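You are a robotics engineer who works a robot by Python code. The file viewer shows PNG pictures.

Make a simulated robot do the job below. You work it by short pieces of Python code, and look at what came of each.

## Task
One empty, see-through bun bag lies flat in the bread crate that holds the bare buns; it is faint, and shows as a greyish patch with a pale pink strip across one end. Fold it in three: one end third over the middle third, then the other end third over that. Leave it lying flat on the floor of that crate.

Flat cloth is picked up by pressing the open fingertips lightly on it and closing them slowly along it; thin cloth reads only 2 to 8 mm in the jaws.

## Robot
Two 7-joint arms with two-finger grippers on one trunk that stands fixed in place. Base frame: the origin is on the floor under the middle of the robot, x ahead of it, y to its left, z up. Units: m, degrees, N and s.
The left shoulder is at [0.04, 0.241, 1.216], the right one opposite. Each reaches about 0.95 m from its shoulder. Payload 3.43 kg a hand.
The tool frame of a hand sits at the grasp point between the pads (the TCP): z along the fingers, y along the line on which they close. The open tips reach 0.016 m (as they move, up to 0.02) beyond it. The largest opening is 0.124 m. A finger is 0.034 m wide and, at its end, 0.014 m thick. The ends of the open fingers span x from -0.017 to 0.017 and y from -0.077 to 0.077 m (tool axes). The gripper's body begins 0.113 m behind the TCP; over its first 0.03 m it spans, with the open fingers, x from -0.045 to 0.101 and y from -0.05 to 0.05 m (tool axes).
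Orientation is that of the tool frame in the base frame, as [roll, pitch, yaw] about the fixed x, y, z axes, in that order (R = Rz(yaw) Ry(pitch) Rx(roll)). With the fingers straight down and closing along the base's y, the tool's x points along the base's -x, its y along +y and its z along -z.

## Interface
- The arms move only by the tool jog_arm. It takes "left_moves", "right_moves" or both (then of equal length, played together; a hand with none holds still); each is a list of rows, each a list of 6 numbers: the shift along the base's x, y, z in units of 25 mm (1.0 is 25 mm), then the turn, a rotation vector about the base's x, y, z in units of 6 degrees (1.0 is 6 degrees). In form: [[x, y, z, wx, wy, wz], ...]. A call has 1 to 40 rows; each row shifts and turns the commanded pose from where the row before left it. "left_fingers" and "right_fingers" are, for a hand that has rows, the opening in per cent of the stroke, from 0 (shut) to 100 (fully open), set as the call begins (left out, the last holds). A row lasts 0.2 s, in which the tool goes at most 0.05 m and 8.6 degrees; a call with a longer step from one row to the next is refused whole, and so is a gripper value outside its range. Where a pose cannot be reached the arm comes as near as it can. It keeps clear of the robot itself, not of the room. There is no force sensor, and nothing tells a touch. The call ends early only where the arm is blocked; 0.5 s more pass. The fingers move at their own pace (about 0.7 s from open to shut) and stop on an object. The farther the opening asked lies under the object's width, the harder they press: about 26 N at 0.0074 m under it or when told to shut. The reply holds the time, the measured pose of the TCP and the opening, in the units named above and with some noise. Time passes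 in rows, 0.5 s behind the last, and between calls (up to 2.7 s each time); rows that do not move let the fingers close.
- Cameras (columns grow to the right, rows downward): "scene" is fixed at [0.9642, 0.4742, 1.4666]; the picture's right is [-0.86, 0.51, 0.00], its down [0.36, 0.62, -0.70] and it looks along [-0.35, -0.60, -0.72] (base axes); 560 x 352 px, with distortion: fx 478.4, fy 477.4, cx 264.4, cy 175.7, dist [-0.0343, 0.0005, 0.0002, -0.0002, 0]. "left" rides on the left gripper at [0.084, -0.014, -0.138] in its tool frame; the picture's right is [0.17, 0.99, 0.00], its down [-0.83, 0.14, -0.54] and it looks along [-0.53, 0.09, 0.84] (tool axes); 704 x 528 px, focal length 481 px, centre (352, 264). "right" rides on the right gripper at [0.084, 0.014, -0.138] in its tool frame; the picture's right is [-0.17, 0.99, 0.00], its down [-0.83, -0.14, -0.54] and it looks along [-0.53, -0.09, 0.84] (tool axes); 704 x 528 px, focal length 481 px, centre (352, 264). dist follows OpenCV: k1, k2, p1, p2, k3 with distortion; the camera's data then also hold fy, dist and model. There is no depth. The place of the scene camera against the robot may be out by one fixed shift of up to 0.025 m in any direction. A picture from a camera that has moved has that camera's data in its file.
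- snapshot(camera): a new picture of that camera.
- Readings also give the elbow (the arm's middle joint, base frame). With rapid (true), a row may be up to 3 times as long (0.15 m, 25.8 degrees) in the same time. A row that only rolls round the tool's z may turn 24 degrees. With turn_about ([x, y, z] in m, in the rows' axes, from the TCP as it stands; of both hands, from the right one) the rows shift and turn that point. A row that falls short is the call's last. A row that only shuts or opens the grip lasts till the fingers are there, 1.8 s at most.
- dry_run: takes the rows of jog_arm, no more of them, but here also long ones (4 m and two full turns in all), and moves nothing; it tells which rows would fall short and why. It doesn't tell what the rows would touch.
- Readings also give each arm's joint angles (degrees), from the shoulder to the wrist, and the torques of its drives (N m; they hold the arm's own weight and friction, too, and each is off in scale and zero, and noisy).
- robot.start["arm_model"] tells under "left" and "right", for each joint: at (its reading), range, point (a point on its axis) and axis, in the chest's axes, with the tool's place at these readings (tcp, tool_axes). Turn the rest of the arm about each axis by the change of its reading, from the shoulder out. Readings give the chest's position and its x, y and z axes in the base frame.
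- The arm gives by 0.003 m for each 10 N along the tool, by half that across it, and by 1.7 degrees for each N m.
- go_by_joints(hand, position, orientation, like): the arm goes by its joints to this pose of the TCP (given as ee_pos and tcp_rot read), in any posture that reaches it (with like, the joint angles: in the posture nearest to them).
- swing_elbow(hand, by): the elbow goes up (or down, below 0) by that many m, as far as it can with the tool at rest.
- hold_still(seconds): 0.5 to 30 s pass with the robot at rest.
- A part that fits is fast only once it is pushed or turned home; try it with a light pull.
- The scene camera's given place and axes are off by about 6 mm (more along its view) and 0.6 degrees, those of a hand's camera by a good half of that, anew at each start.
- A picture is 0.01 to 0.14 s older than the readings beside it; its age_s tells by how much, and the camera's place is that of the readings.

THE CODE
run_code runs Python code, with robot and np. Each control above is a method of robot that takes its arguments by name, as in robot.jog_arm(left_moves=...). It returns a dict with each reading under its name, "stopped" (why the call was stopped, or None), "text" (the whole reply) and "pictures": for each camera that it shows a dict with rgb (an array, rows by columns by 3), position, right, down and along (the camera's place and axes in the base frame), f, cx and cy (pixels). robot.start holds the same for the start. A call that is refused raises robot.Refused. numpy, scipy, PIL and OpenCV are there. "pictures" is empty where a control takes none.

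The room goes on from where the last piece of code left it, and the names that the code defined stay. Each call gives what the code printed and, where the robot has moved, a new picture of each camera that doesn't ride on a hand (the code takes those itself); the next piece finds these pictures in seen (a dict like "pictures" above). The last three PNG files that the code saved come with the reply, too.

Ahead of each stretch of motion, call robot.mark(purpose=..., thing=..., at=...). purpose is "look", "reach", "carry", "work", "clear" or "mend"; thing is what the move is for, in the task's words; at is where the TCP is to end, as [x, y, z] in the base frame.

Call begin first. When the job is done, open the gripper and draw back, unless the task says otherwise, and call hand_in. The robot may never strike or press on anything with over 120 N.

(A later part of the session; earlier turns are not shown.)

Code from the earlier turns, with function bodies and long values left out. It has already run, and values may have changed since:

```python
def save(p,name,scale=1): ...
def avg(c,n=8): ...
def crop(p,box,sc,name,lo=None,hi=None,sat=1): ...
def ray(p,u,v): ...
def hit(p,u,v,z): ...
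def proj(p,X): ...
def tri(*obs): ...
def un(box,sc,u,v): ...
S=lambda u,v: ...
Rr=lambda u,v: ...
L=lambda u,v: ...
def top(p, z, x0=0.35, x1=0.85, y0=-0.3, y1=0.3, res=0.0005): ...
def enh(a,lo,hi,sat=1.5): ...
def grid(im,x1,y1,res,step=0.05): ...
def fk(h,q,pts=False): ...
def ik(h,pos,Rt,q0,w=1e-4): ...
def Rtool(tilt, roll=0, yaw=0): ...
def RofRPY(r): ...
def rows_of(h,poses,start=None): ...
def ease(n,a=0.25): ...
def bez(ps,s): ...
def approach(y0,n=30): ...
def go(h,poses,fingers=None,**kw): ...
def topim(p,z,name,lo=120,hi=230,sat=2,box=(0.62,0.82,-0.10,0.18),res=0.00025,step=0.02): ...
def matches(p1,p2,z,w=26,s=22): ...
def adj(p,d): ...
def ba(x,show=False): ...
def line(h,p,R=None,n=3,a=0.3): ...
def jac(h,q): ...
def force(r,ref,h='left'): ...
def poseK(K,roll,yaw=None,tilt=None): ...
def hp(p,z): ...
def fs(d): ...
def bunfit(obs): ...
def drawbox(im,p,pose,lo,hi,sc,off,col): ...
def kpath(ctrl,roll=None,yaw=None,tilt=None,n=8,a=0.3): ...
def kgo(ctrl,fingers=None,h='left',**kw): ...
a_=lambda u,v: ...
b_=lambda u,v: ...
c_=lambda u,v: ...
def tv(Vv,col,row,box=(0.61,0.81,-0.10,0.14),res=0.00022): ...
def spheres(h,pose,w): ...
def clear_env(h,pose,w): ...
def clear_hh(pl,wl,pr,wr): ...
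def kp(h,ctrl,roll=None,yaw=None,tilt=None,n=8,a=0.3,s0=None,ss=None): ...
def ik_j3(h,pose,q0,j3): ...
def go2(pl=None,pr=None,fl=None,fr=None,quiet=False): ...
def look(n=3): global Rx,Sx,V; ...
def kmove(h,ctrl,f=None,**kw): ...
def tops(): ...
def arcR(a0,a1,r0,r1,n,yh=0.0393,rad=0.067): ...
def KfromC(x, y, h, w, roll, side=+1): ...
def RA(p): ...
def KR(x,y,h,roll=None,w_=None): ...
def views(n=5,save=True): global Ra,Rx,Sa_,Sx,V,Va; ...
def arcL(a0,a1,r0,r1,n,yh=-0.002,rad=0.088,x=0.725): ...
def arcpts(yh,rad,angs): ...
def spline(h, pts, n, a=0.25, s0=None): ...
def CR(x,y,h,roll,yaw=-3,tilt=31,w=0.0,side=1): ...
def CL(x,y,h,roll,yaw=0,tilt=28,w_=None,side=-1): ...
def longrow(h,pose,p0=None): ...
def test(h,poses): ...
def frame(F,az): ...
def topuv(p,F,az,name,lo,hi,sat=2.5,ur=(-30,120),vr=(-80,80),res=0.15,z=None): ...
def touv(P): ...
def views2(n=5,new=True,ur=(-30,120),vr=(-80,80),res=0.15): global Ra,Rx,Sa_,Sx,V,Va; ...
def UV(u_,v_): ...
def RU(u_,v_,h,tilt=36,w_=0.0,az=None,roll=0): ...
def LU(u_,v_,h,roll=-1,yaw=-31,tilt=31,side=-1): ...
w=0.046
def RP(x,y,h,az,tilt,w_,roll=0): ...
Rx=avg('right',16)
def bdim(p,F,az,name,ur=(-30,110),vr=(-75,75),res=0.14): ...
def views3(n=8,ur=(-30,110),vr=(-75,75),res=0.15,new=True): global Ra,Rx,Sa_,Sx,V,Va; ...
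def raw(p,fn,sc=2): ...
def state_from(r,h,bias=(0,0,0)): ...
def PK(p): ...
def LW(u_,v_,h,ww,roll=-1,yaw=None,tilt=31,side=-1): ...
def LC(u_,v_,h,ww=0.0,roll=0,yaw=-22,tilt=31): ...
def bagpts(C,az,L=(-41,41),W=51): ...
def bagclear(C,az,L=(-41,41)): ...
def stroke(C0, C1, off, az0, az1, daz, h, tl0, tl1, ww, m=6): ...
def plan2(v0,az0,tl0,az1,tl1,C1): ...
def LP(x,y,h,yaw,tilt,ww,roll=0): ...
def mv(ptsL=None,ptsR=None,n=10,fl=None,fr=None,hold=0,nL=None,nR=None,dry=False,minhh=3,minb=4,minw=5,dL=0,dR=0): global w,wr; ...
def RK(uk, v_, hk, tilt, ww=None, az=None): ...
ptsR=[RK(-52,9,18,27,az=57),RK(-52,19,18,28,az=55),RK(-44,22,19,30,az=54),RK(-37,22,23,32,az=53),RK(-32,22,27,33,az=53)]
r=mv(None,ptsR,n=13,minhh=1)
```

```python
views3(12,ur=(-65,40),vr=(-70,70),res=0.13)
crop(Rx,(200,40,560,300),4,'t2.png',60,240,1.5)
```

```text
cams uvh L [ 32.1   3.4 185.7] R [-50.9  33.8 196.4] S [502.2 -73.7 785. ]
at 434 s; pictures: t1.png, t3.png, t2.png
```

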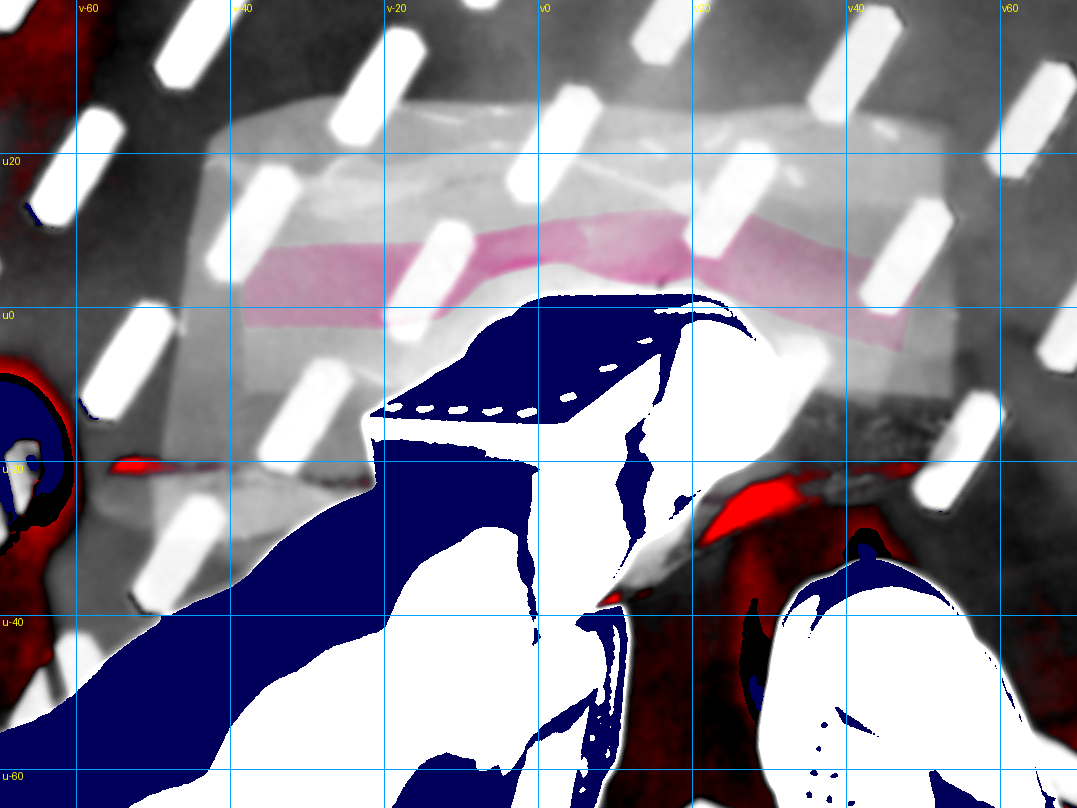

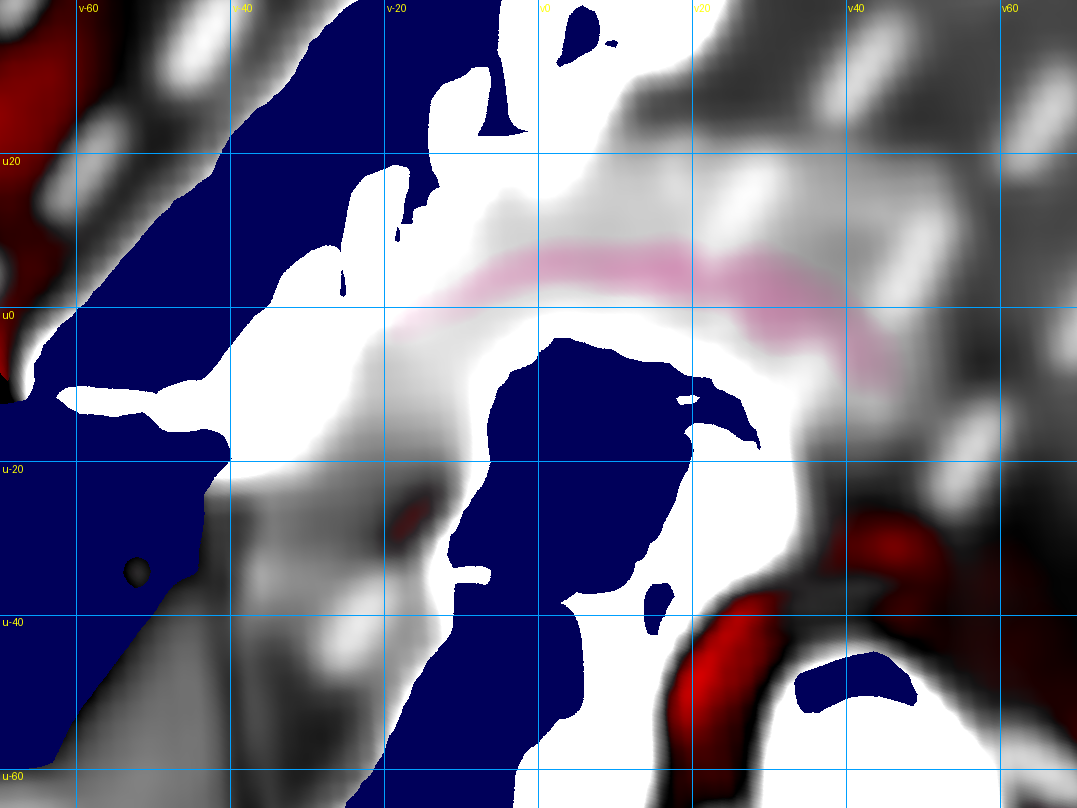

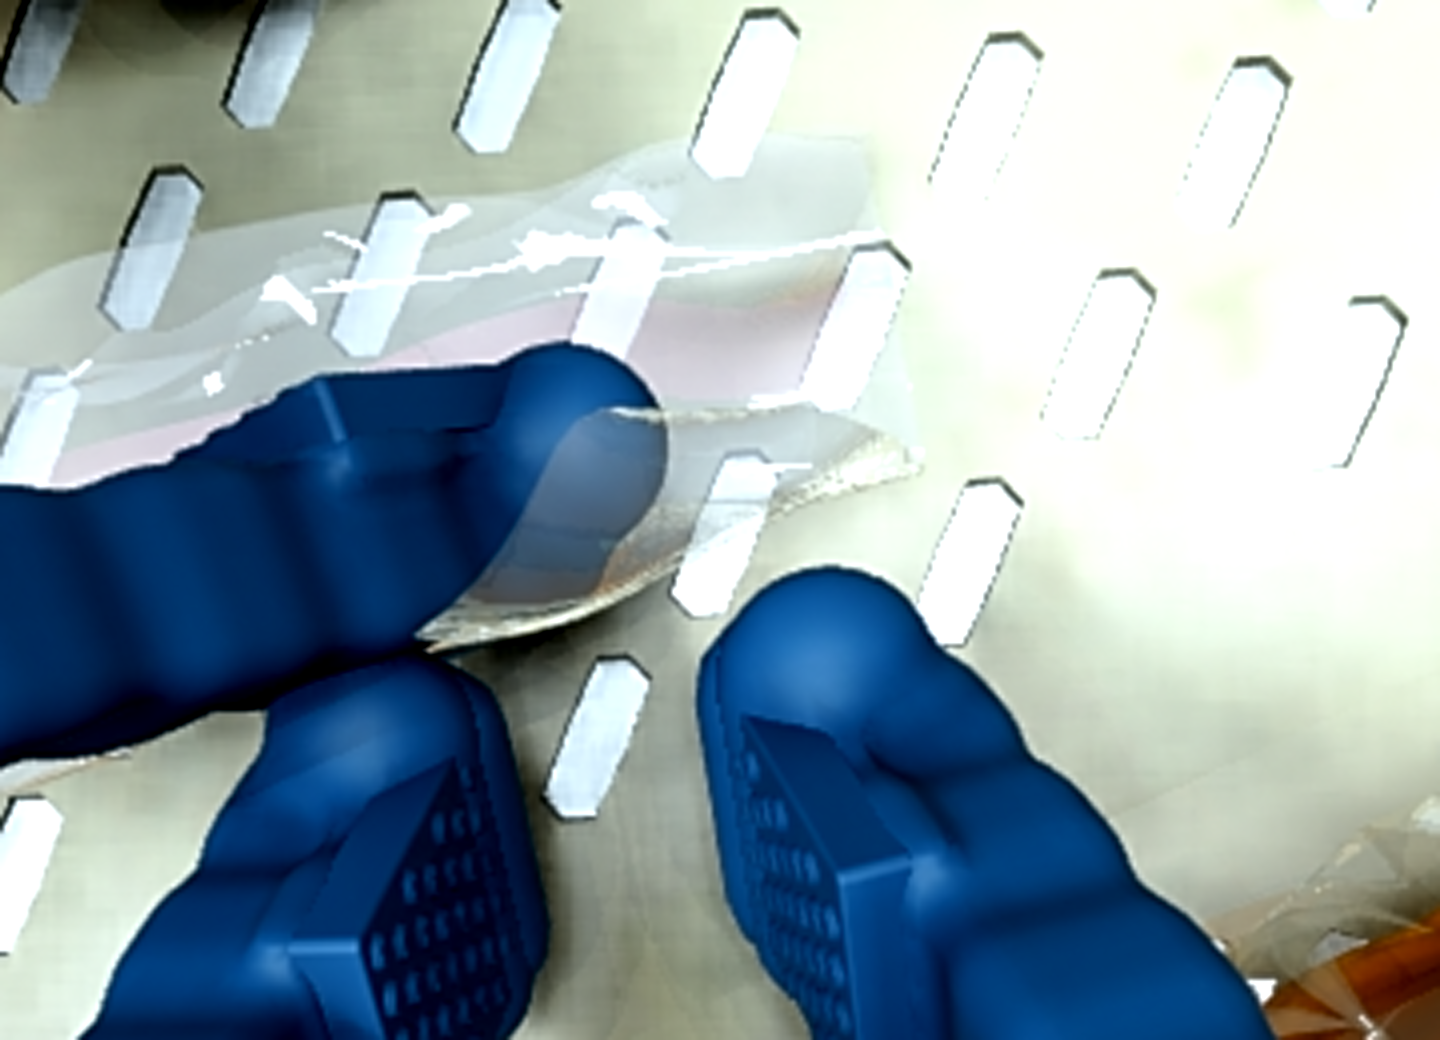

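```python
ptsR=[RK(-48,16,24,31,0.03,az=54),RK(-64,6,20,27,0.034,az=54)]
ptsL=[LW(-3,3,22,w,roll=-1),LC(24,14,52,0.02,2,-25,33),LC(12,29,50,0,4,-24,35)]
robot.mark(purpose='mend',thing='far side of the second fold of the bun bag',at=[float(x) for x in PK(LC(9,29,3,0,5,-24,35))[0]])
r=mv(None,[RK(-46,20,25,32,az=53)],n=3,minhh=1)
if r: r=mv(ptsL,[RK(-64,6,20,27,0.034,az=54)],nL=9,nR=7,fr=27)
if r: views2(6,ur=(-75,55))
```

```text
clear bunL,wallL,bunR,wallR [ 49  75  15 152] hh 6 step 6 0.4 | every row is in reach | OK
t 434.9 stopped None
  left K [0.7505 0.0477 0.6775] err [0.2 0.9 2.2] rot [-0.4 -0.3 -0.1] open 0.0459 q [61, 3, -84, 32, 73, -43, -158] F [-1.8  0.7  6. ]
  right K [ 0.7198 -0.0363  0.6848] err [-0.4 -0.5  0.5] rot [-0.  -0.   1.1] open 0.0161 q [68, 7, -107, 34, -74, 39, -51] F [ 2.7  3.9 -5.3]
clear bunL,wallL,bunR,wallR [ 50  69   8 140] hh 17 step 12 1.5 | every row is in reach | OK
t 437.6 stopped None
  left K [0.7684 0.0202 0.7194] err [-0.1  0.3  1.7] rot [0.1 0.1 0.2] open 0.0459 q [62, 3, -80, 34, 76, -43, -158] F [-6.   2.1  3.5]
  right K [ 0.6972 -0.0437  0.6826] err [-0.9 -0.2  0.7] rot [-0.1  0.1  0.9] open 0.0328 q [71, 9, -113, 41, -78, 40, -42] F [ 0.6  3.1 -3.2]
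cams uvh L [ 38.2  17.6 226.6] R [-64.6  18.1 190. ] S [502.2 -73.7 785. ]
at 438 s; pictures: scene, t1.png, t2.png, t3.png
```

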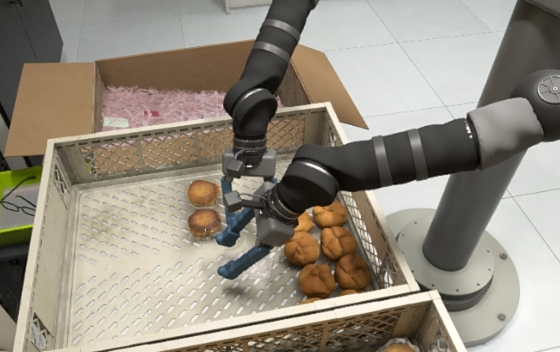

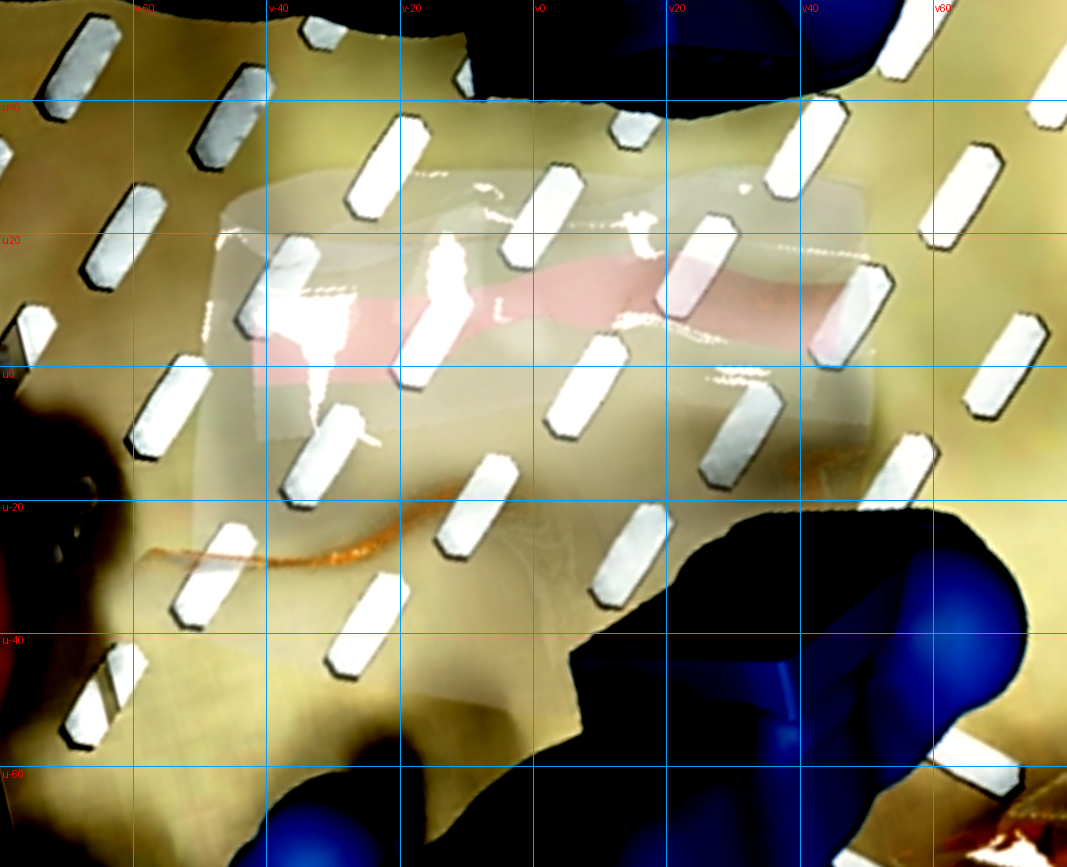

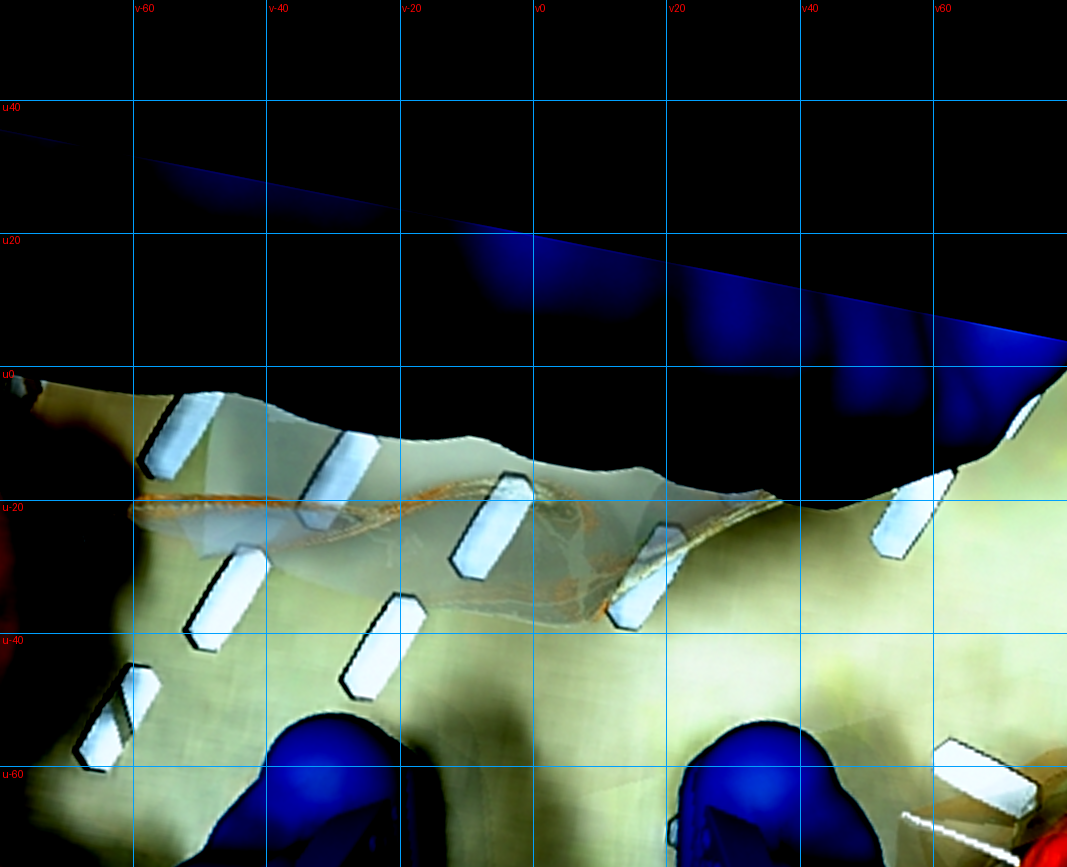

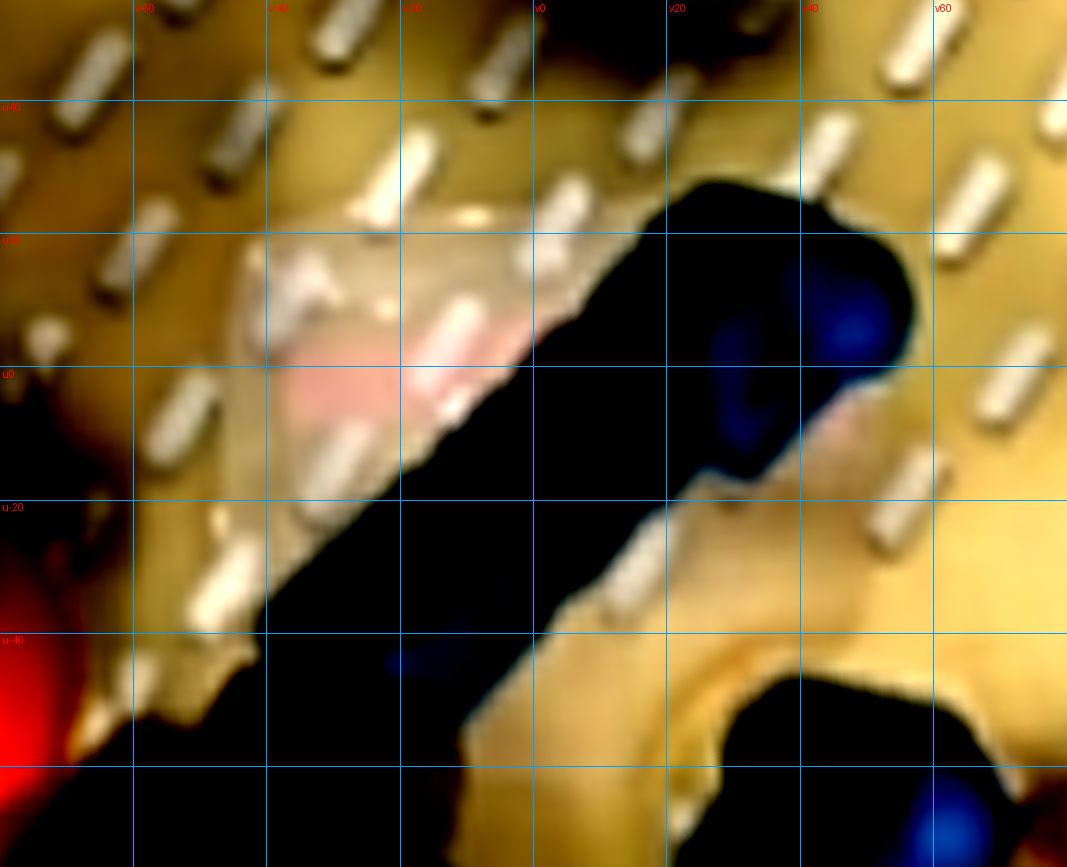

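```python
r=mv([LC(13,29,44,0,4,-24,35)],None,n=3,fl=0,hold=1)
views2(8,ur=(-75,50))
```

```text
clear bunL,wallL,bunR,wallR [ 56  83  15 140] hh 25 step 3 0.0 | every row is in reach | OK
t 438.5 stopped None
  left K [0.7698 0.0225 0.7127] err [0.7 1.8 1. ] rot [0.1 0.1 0.1] open 0.0004 q [62, 2, -79, 32, 77, -42, -160] F [-7.1  2.7  4.3]
  right K [ 0.6972 -0.0435  0.6826] err [-0.9  0.   0.7] rot [-0.1  0.1  0.9] open 0.0328 q [71, 9, -113, 41, -78, 40, -42] F [ 0.9  3.4 -3.8]
cams uvh L [ 38.8  17.5 218.1] R [-64.4  18.  190.1] S [502.2 -73.7 785. ]
at 439 s; pictures: scene, t1.png, t2.png, t3.png
```

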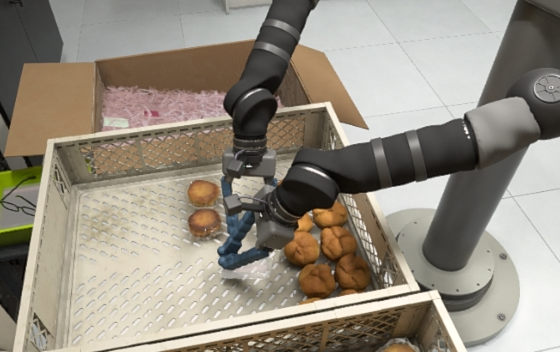

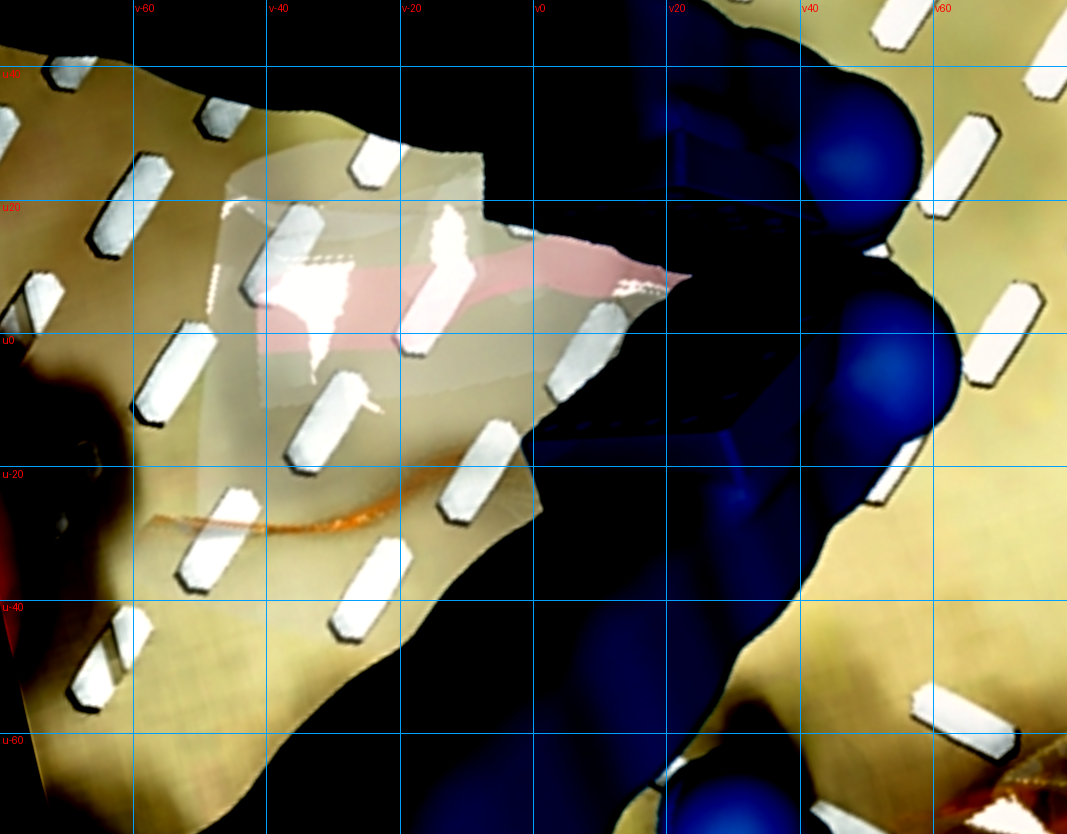

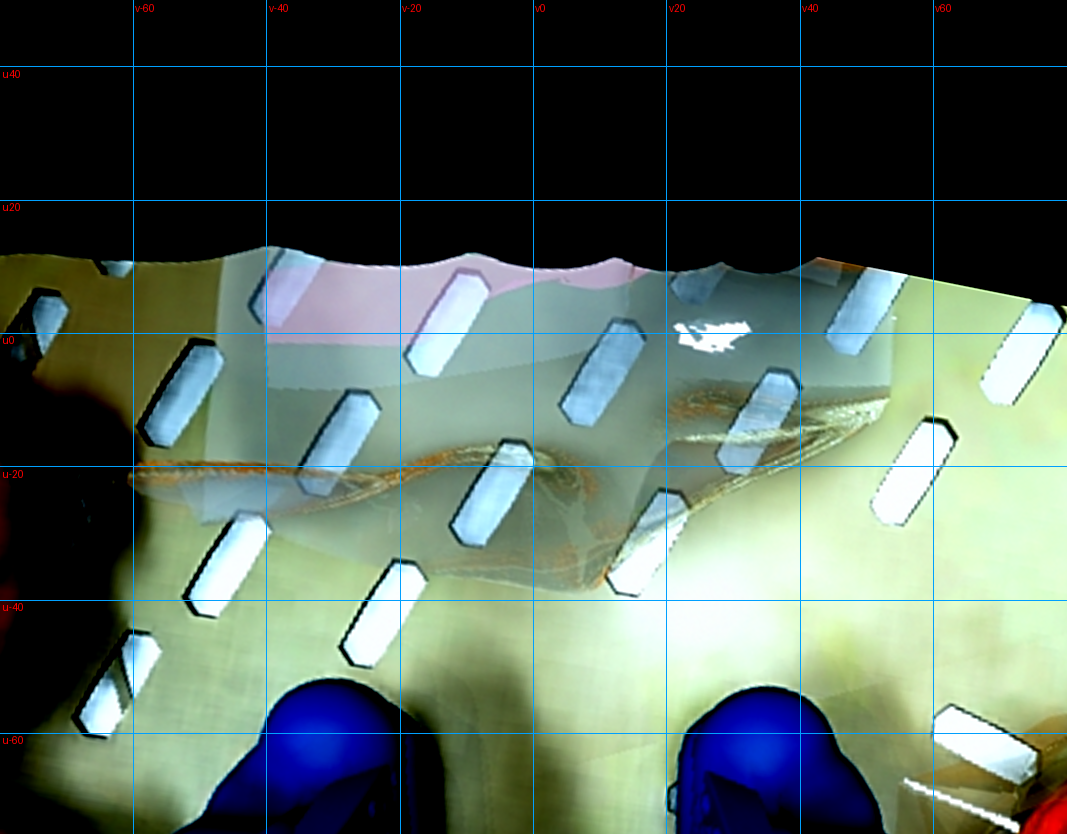

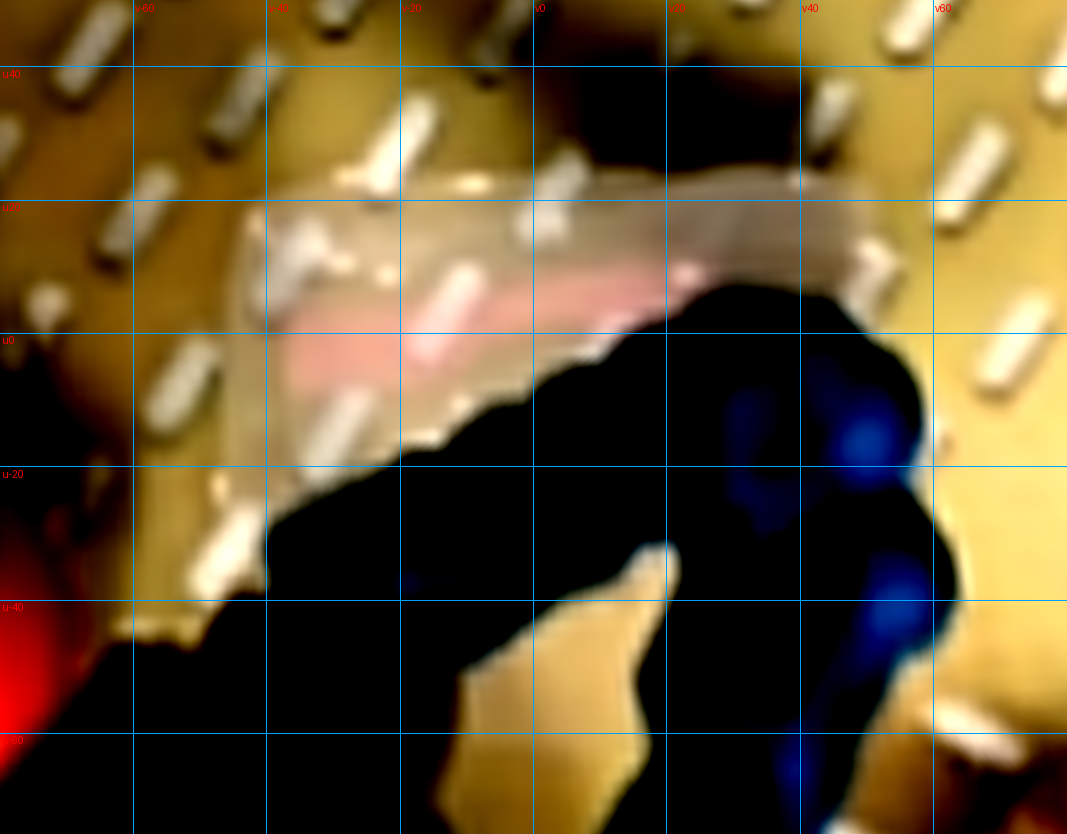

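```python
robot.mark(purpose='mend',thing='turned-in corner of the plain end of the bun bag: iron it open',at=[float(x) for x in PK(LC(11,29,4,0,4,-23,36))[0]])
r=mv([LC(11.5,29,20,0,4,-23,36),LC(11,29,3.8,0,4,-23,36)],None,n=6)
if r: r=mv([LC(7,29.5,4.4,0.022,3,-23,36)],None,n=3,fl=18,hold=1)
if r: views2(6,ur=(-75,55))
```

```text
clear bunL,wallL,bunR,wallR [ 51  74  15 140] hh 28 step 9 0.7 | left hand would fall short: row 6 (row 6: joint 7 at its end (1 is at the shoulder); short by 0.004 m and 0.0 degrees; no clear posture reaches the last pose from here) | NOT MOVED
at 439 s; pictures: scene
```

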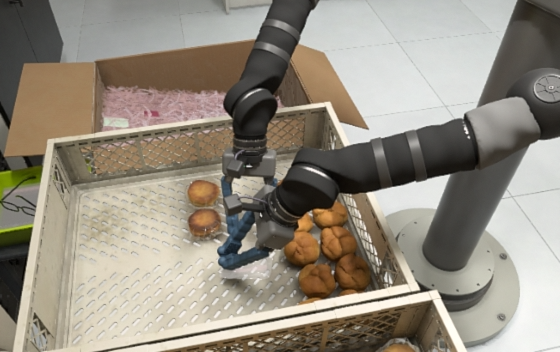

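```python
for tl_ in (36,39,42):
    for yw_ in (-26,-23,-20):
        print(tl_,yw_,end=' '); mv([LC(11.5,28,20,0,3.5,yw_,tl_),LC(11,28,3.8,0,3.5,yw_,tl_)],None,n=6,dry=True)
```

```text
36 -26 clear bunL,wallL,bunR,wallR [ 52  75  15 140] hh 29 step 9 1.0 | left hand would fall short: row 5 (row 5: joint 7 at its end (1 is at the shoulder); short by 0.009 m and 0.0 degrees; no clear posture reaches the last pose from here) | NOT MOVED
36 -23 clear bunL,wallL,bunR,wallR [ 51  74  15 140] hh 28 step 9 0.7 | every row is in reach | OK
36 -20 clear bunL,wallL,bunR,wallR [ 50  73  15 140] hh 27 step 9 1.9 | every row is in reach | OK
39 -26 clear bunL,wallL,bunR,wallR [ 46  62  15 140] hh 30 step 9 2.0 | every row is in reach | OK
39 -23 clear bunL,wallL,bunR,wallR [ 44  60  15 140] hh 29 step 9 1.9 | every row is in reach | OK
39 -20 clear bunL,wallL,bunR,wallR [ 43  59  15 140] hh 28 step 9 2.6 | every row is in reach | OK
42 -26 clear bunL,wallL,bunR,wallR [ 39  49  15 140] hh 31 step 9 3.2 | every row is in reach | OK
42 -23 clear bunL,wallL,bunR,wallR [ 38  47  15 140] hh 30 step 9 3.2 | every row is in reach | OK
42 -20 clear bunL,wallL,bunR,wallR [ 36  46  15 140] hh 29 step 9 3.7 | every row is in reach | OK
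at 439 s; pictures: scene
```

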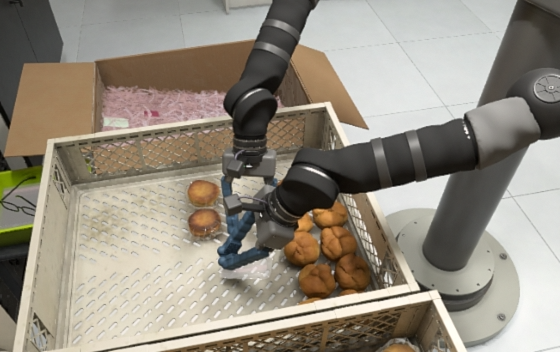

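```python
r=mv([LC(11.5,28,20,0,4,-25,39),LC(11,28,3.8,0,4,-25,39)],None,n=6)
if r: r=mv([LC(6,29,4.4,0.022,3,-25,39)],None,n=3,fl=18,hold=1)
if r: views2(6,ur=(-75,55))
```

```text
clear bunL,wallL,bunR,wallR [ 46  61  15 140] hh 29 step 9 1.8 | every row is in reach | OK
t 440.2 stopped None
  left K [0.7691 0.02   0.6754] err [1.8 0.4 3.9] rot [ 0.  -0.2 -0. ] open 0.0004 q [61, -1, -92, 23, 89, -27, -172] F [-5.8  1.3  8.4]
  right K [ 0.6971 -0.0435  0.6828] err [-1.   0.   0.9] rot [-0.1  0.1  0.9] open 0.0328 q [71, 9, -113, 41, -78, 40, -42] F [ 1.   3.9 -4.1]
clear bunL,wallL,bunR,wallR [ 46  61  15 140] hh 29 step 3 0.4 | every row is in reach | OK
t 441.2 stopped None
  left K [0.766  0.0171 0.6776] err [0.7 2.1 3.9] rot [ 0.2 -0.5  0.2] open 0.0216 q [61, 0, -94, 26, 85, -27, -166] F [-3.8  1.   7.9]
  right K [ 0.697  -0.0436  0.6828] err [-1.1 -0.1  0.9] rot [0.1 0.1 0.9] open 0.0328 q [71, 9, -113, 41, -78, 40, -42] F [ 0.9  3.7 -3.8]
cams uvh L [ 25.9   7.4 182.3] R [-64.7  17.9 190.2] S [502.2 -73.7 785. ]
at 441 s; pictures: scene, t1.png, t2.png, t3.png
```

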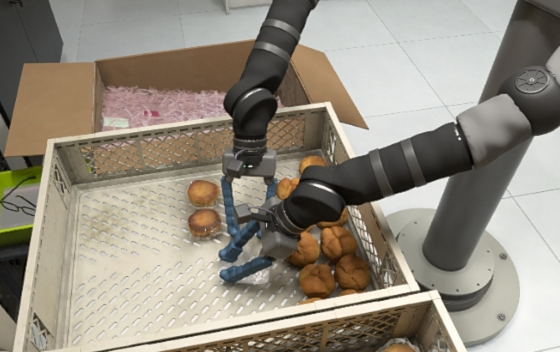

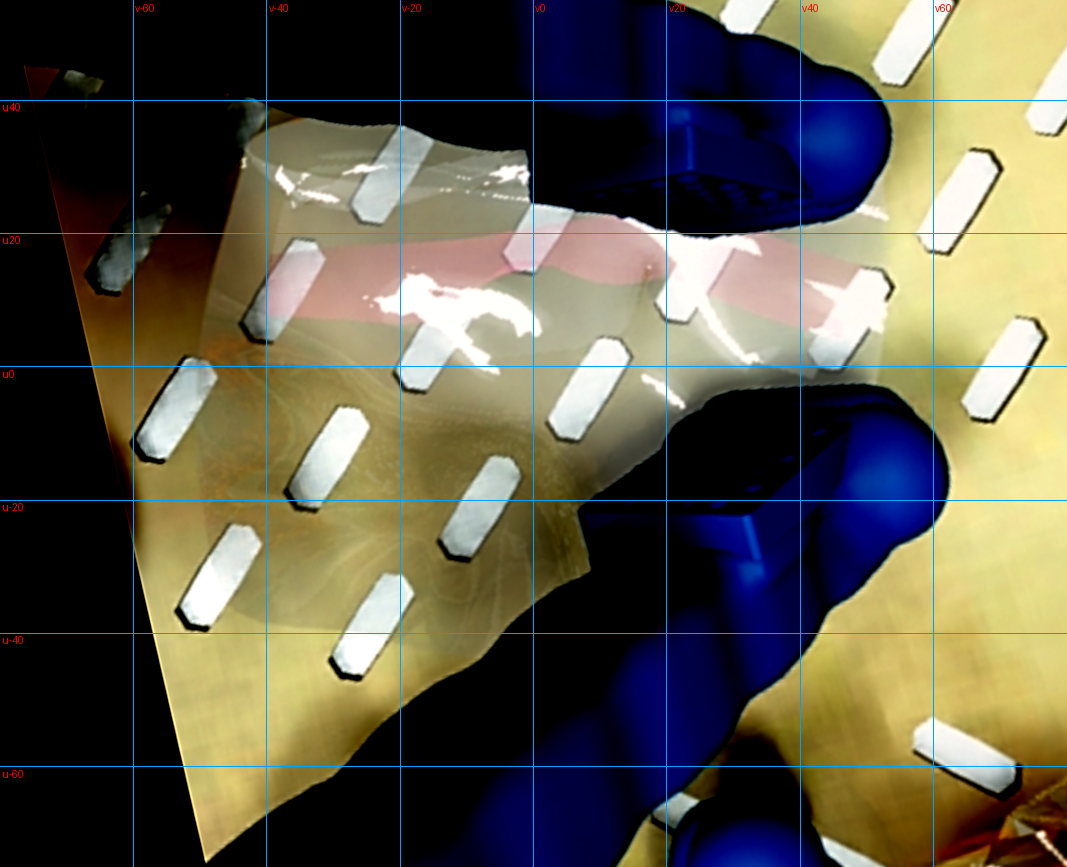

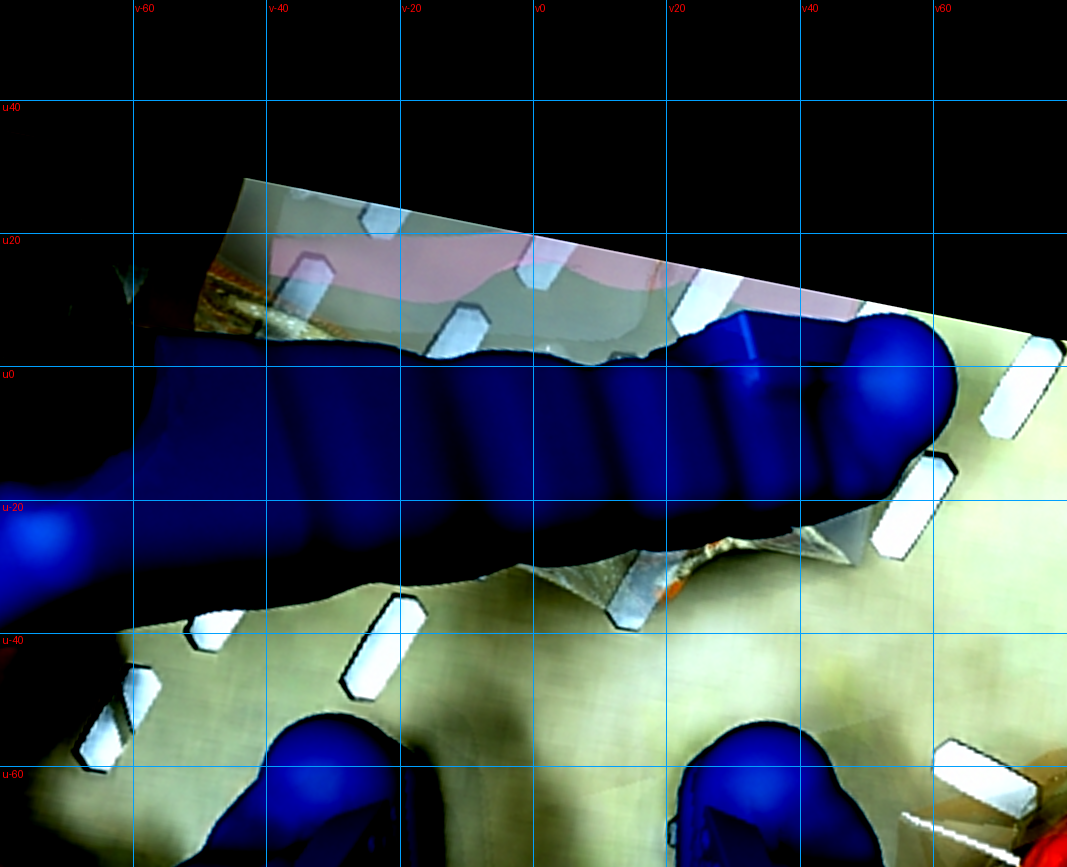

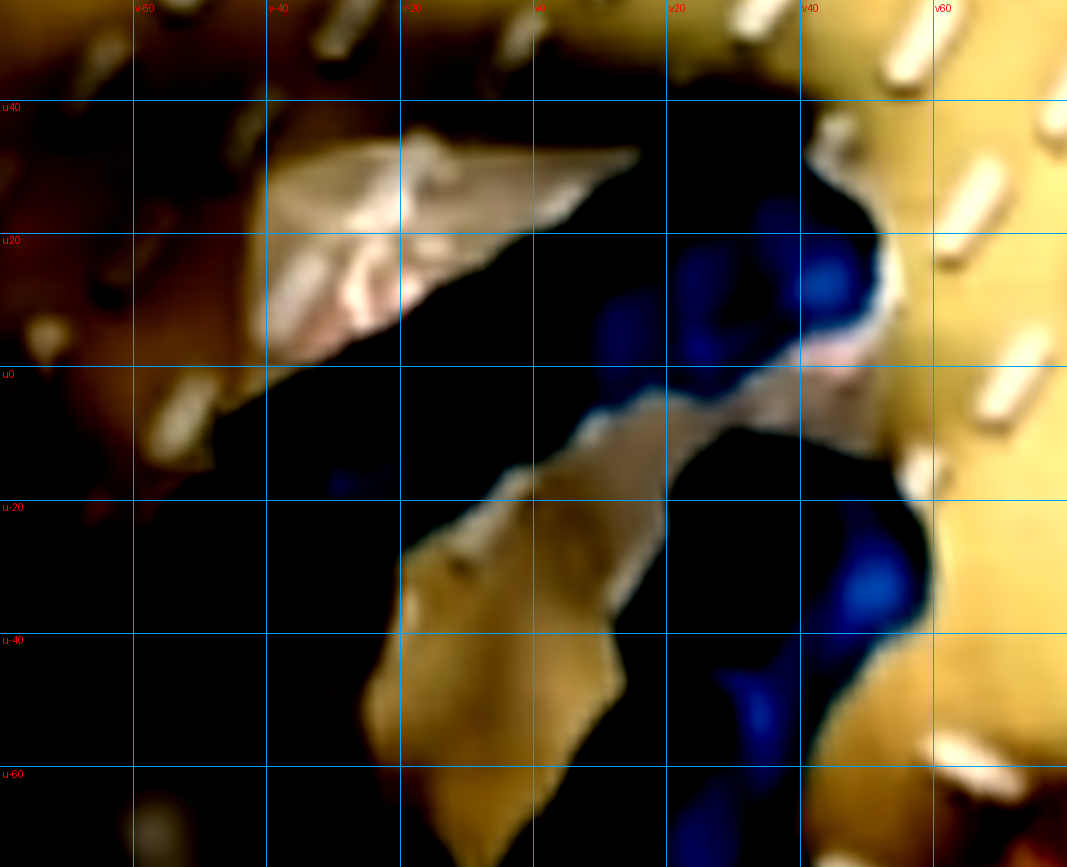

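```python
r=mv([LC(0,30,4.2,0.043,2,-25,39)],None,n=3,fl=35,hold=1)
if r: views2(6,ur=(-75,55))
```

```text
clear bunL,wallL,bunR,wallR [ 33  61  15 140] hh 13 step 3 0.4 | every row is in reach | OK
t 442.0 stopped None
  left K [0.7638 0.0119 0.6778] err [1.  2.4 3.1] rot [ 0.4 -0.3  0. ] open 0.0437 q [62, 0, -96, 28, 81, -27, -160] F [-11.    4.5  14.8]
  right K [ 0.6971 -0.0435  0.6828] err [-1.   0.   0.9] rot [0.  0.2 0.9] open 0.0328 q [71, 9, -113, 41, -78, 40, -42] F [ 0.6  3.2 -3.4]
cams uvh L [ 17.6   8.4 183.1] R [-64.5  17.8 190.3] S [502.2 -73.7 785. ]
at 442 s; pictures: scene, t1.png, t2.png, t3.png
```

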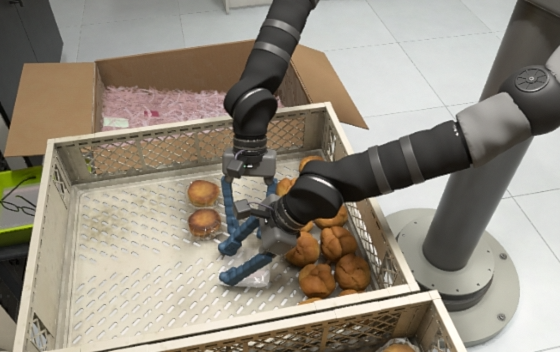

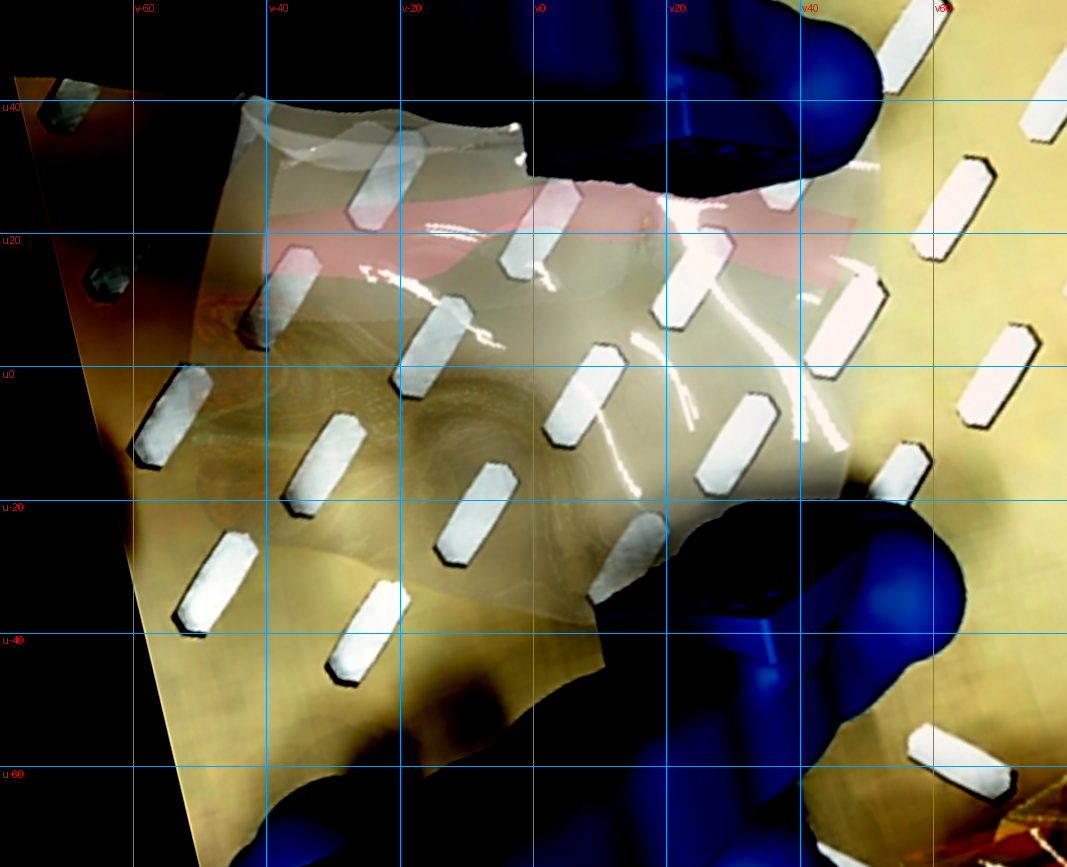

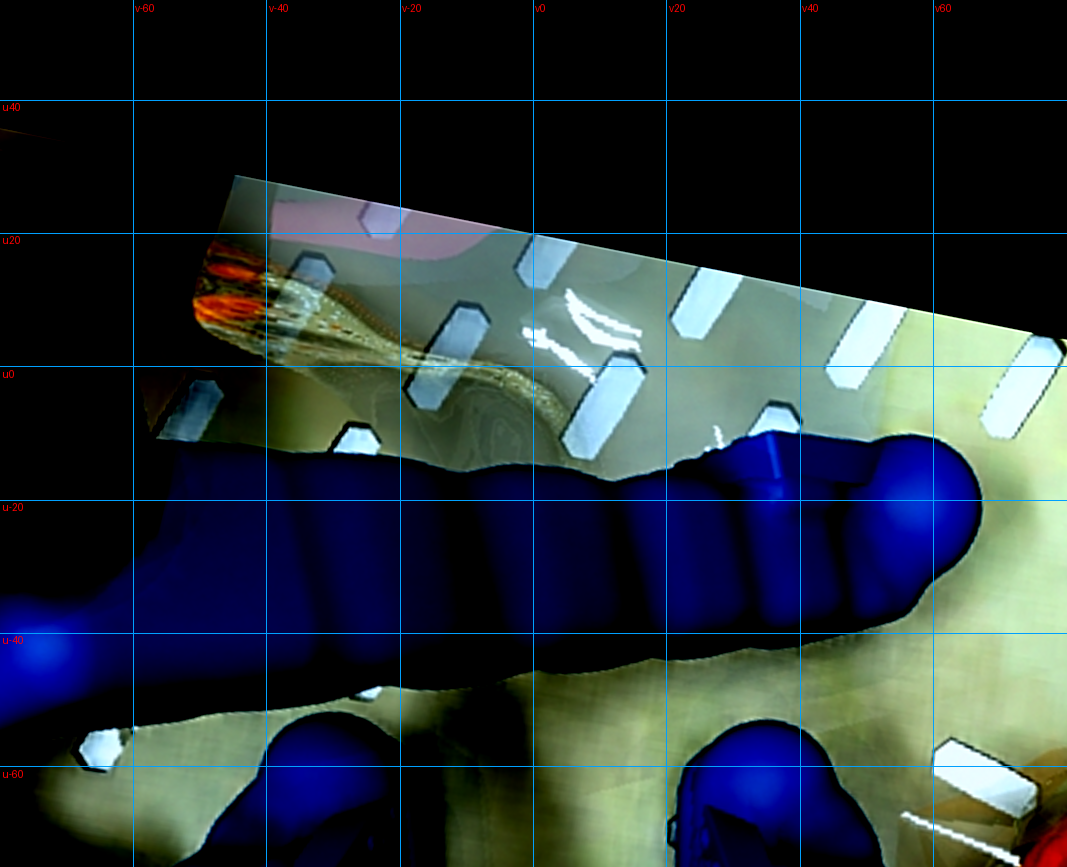

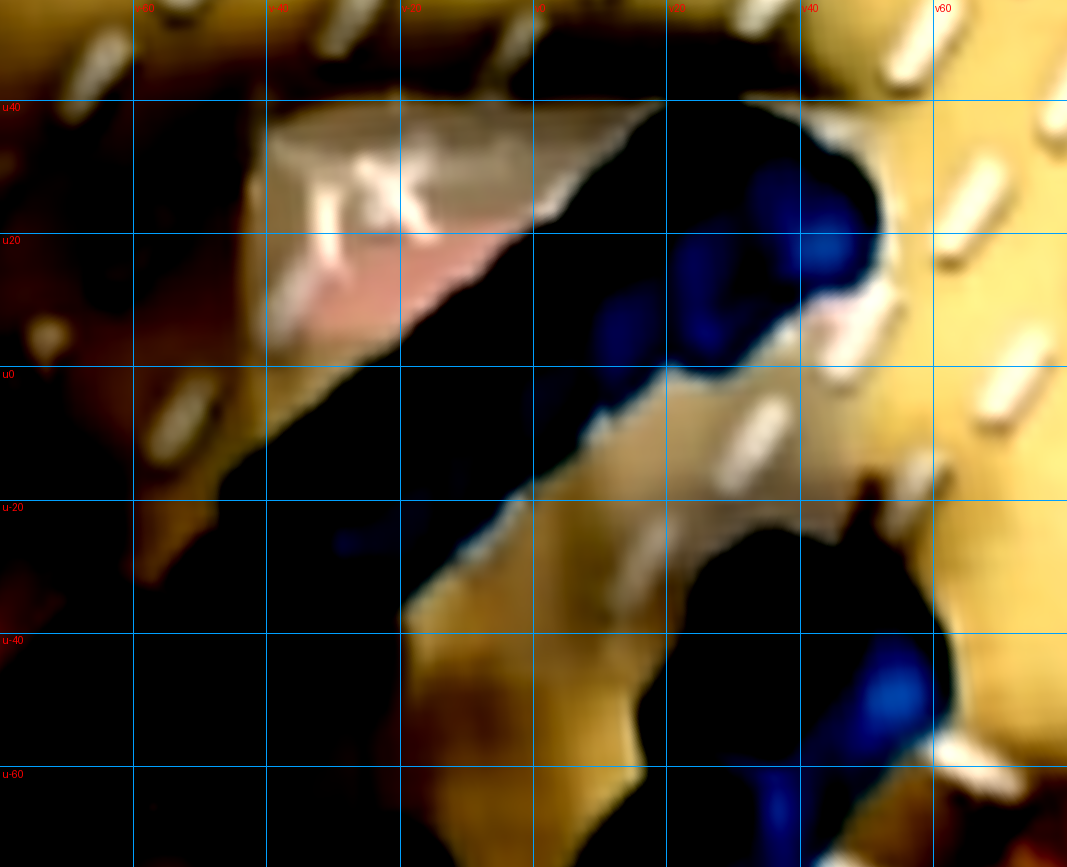

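```python
yw=-27
ptsL=[LC(1,30,22,w,1.5,-25,38),LC(18,20,52,w,0,-26,35),LW(14,2,54,w,roll=-2,tilt=32)]
robot.mark(purpose='reach',thing='middle third of the bun bag (hold it just behind the second fold line)',at=[float(x) for x in PK(LW(10,0,3.5,w,roll=-2.5))[0]])
r=mv(ptsL,None,n=9)
if r: views2(8,ur=(-75,55))
```

```text
clear bunL,wallL,bunR,wallR [ 34  57  15 140] hh 14 step 15 1.4 | every row is in reach | OK
t 444.4 stopped None
  left K [0.7614 0.0651 0.7273] err [0.8 2.4 1.8] rot [ 0.1 -0.3 -0. ] open 0.0437 q [70, 10, -100, 44, 83, -41, -152] F [-6.4  0.5  2.3]
  right K [ 0.6972 -0.0437  0.6826] err [-0.9 -0.2  0.7] rot [0.  0.2 0.9] open 0.0328 q [71, 9, -113, 41, -78, 40, -42] F [ 0.9  3.5 -3.8]
cams uvh L [ 52.1  -0.5 233.4] R [-64.6  18.1 190. ] S [502.2 -73.7 785. ]
at 444 s; pictures: scene, t1.png, t2.png, t3.png
```

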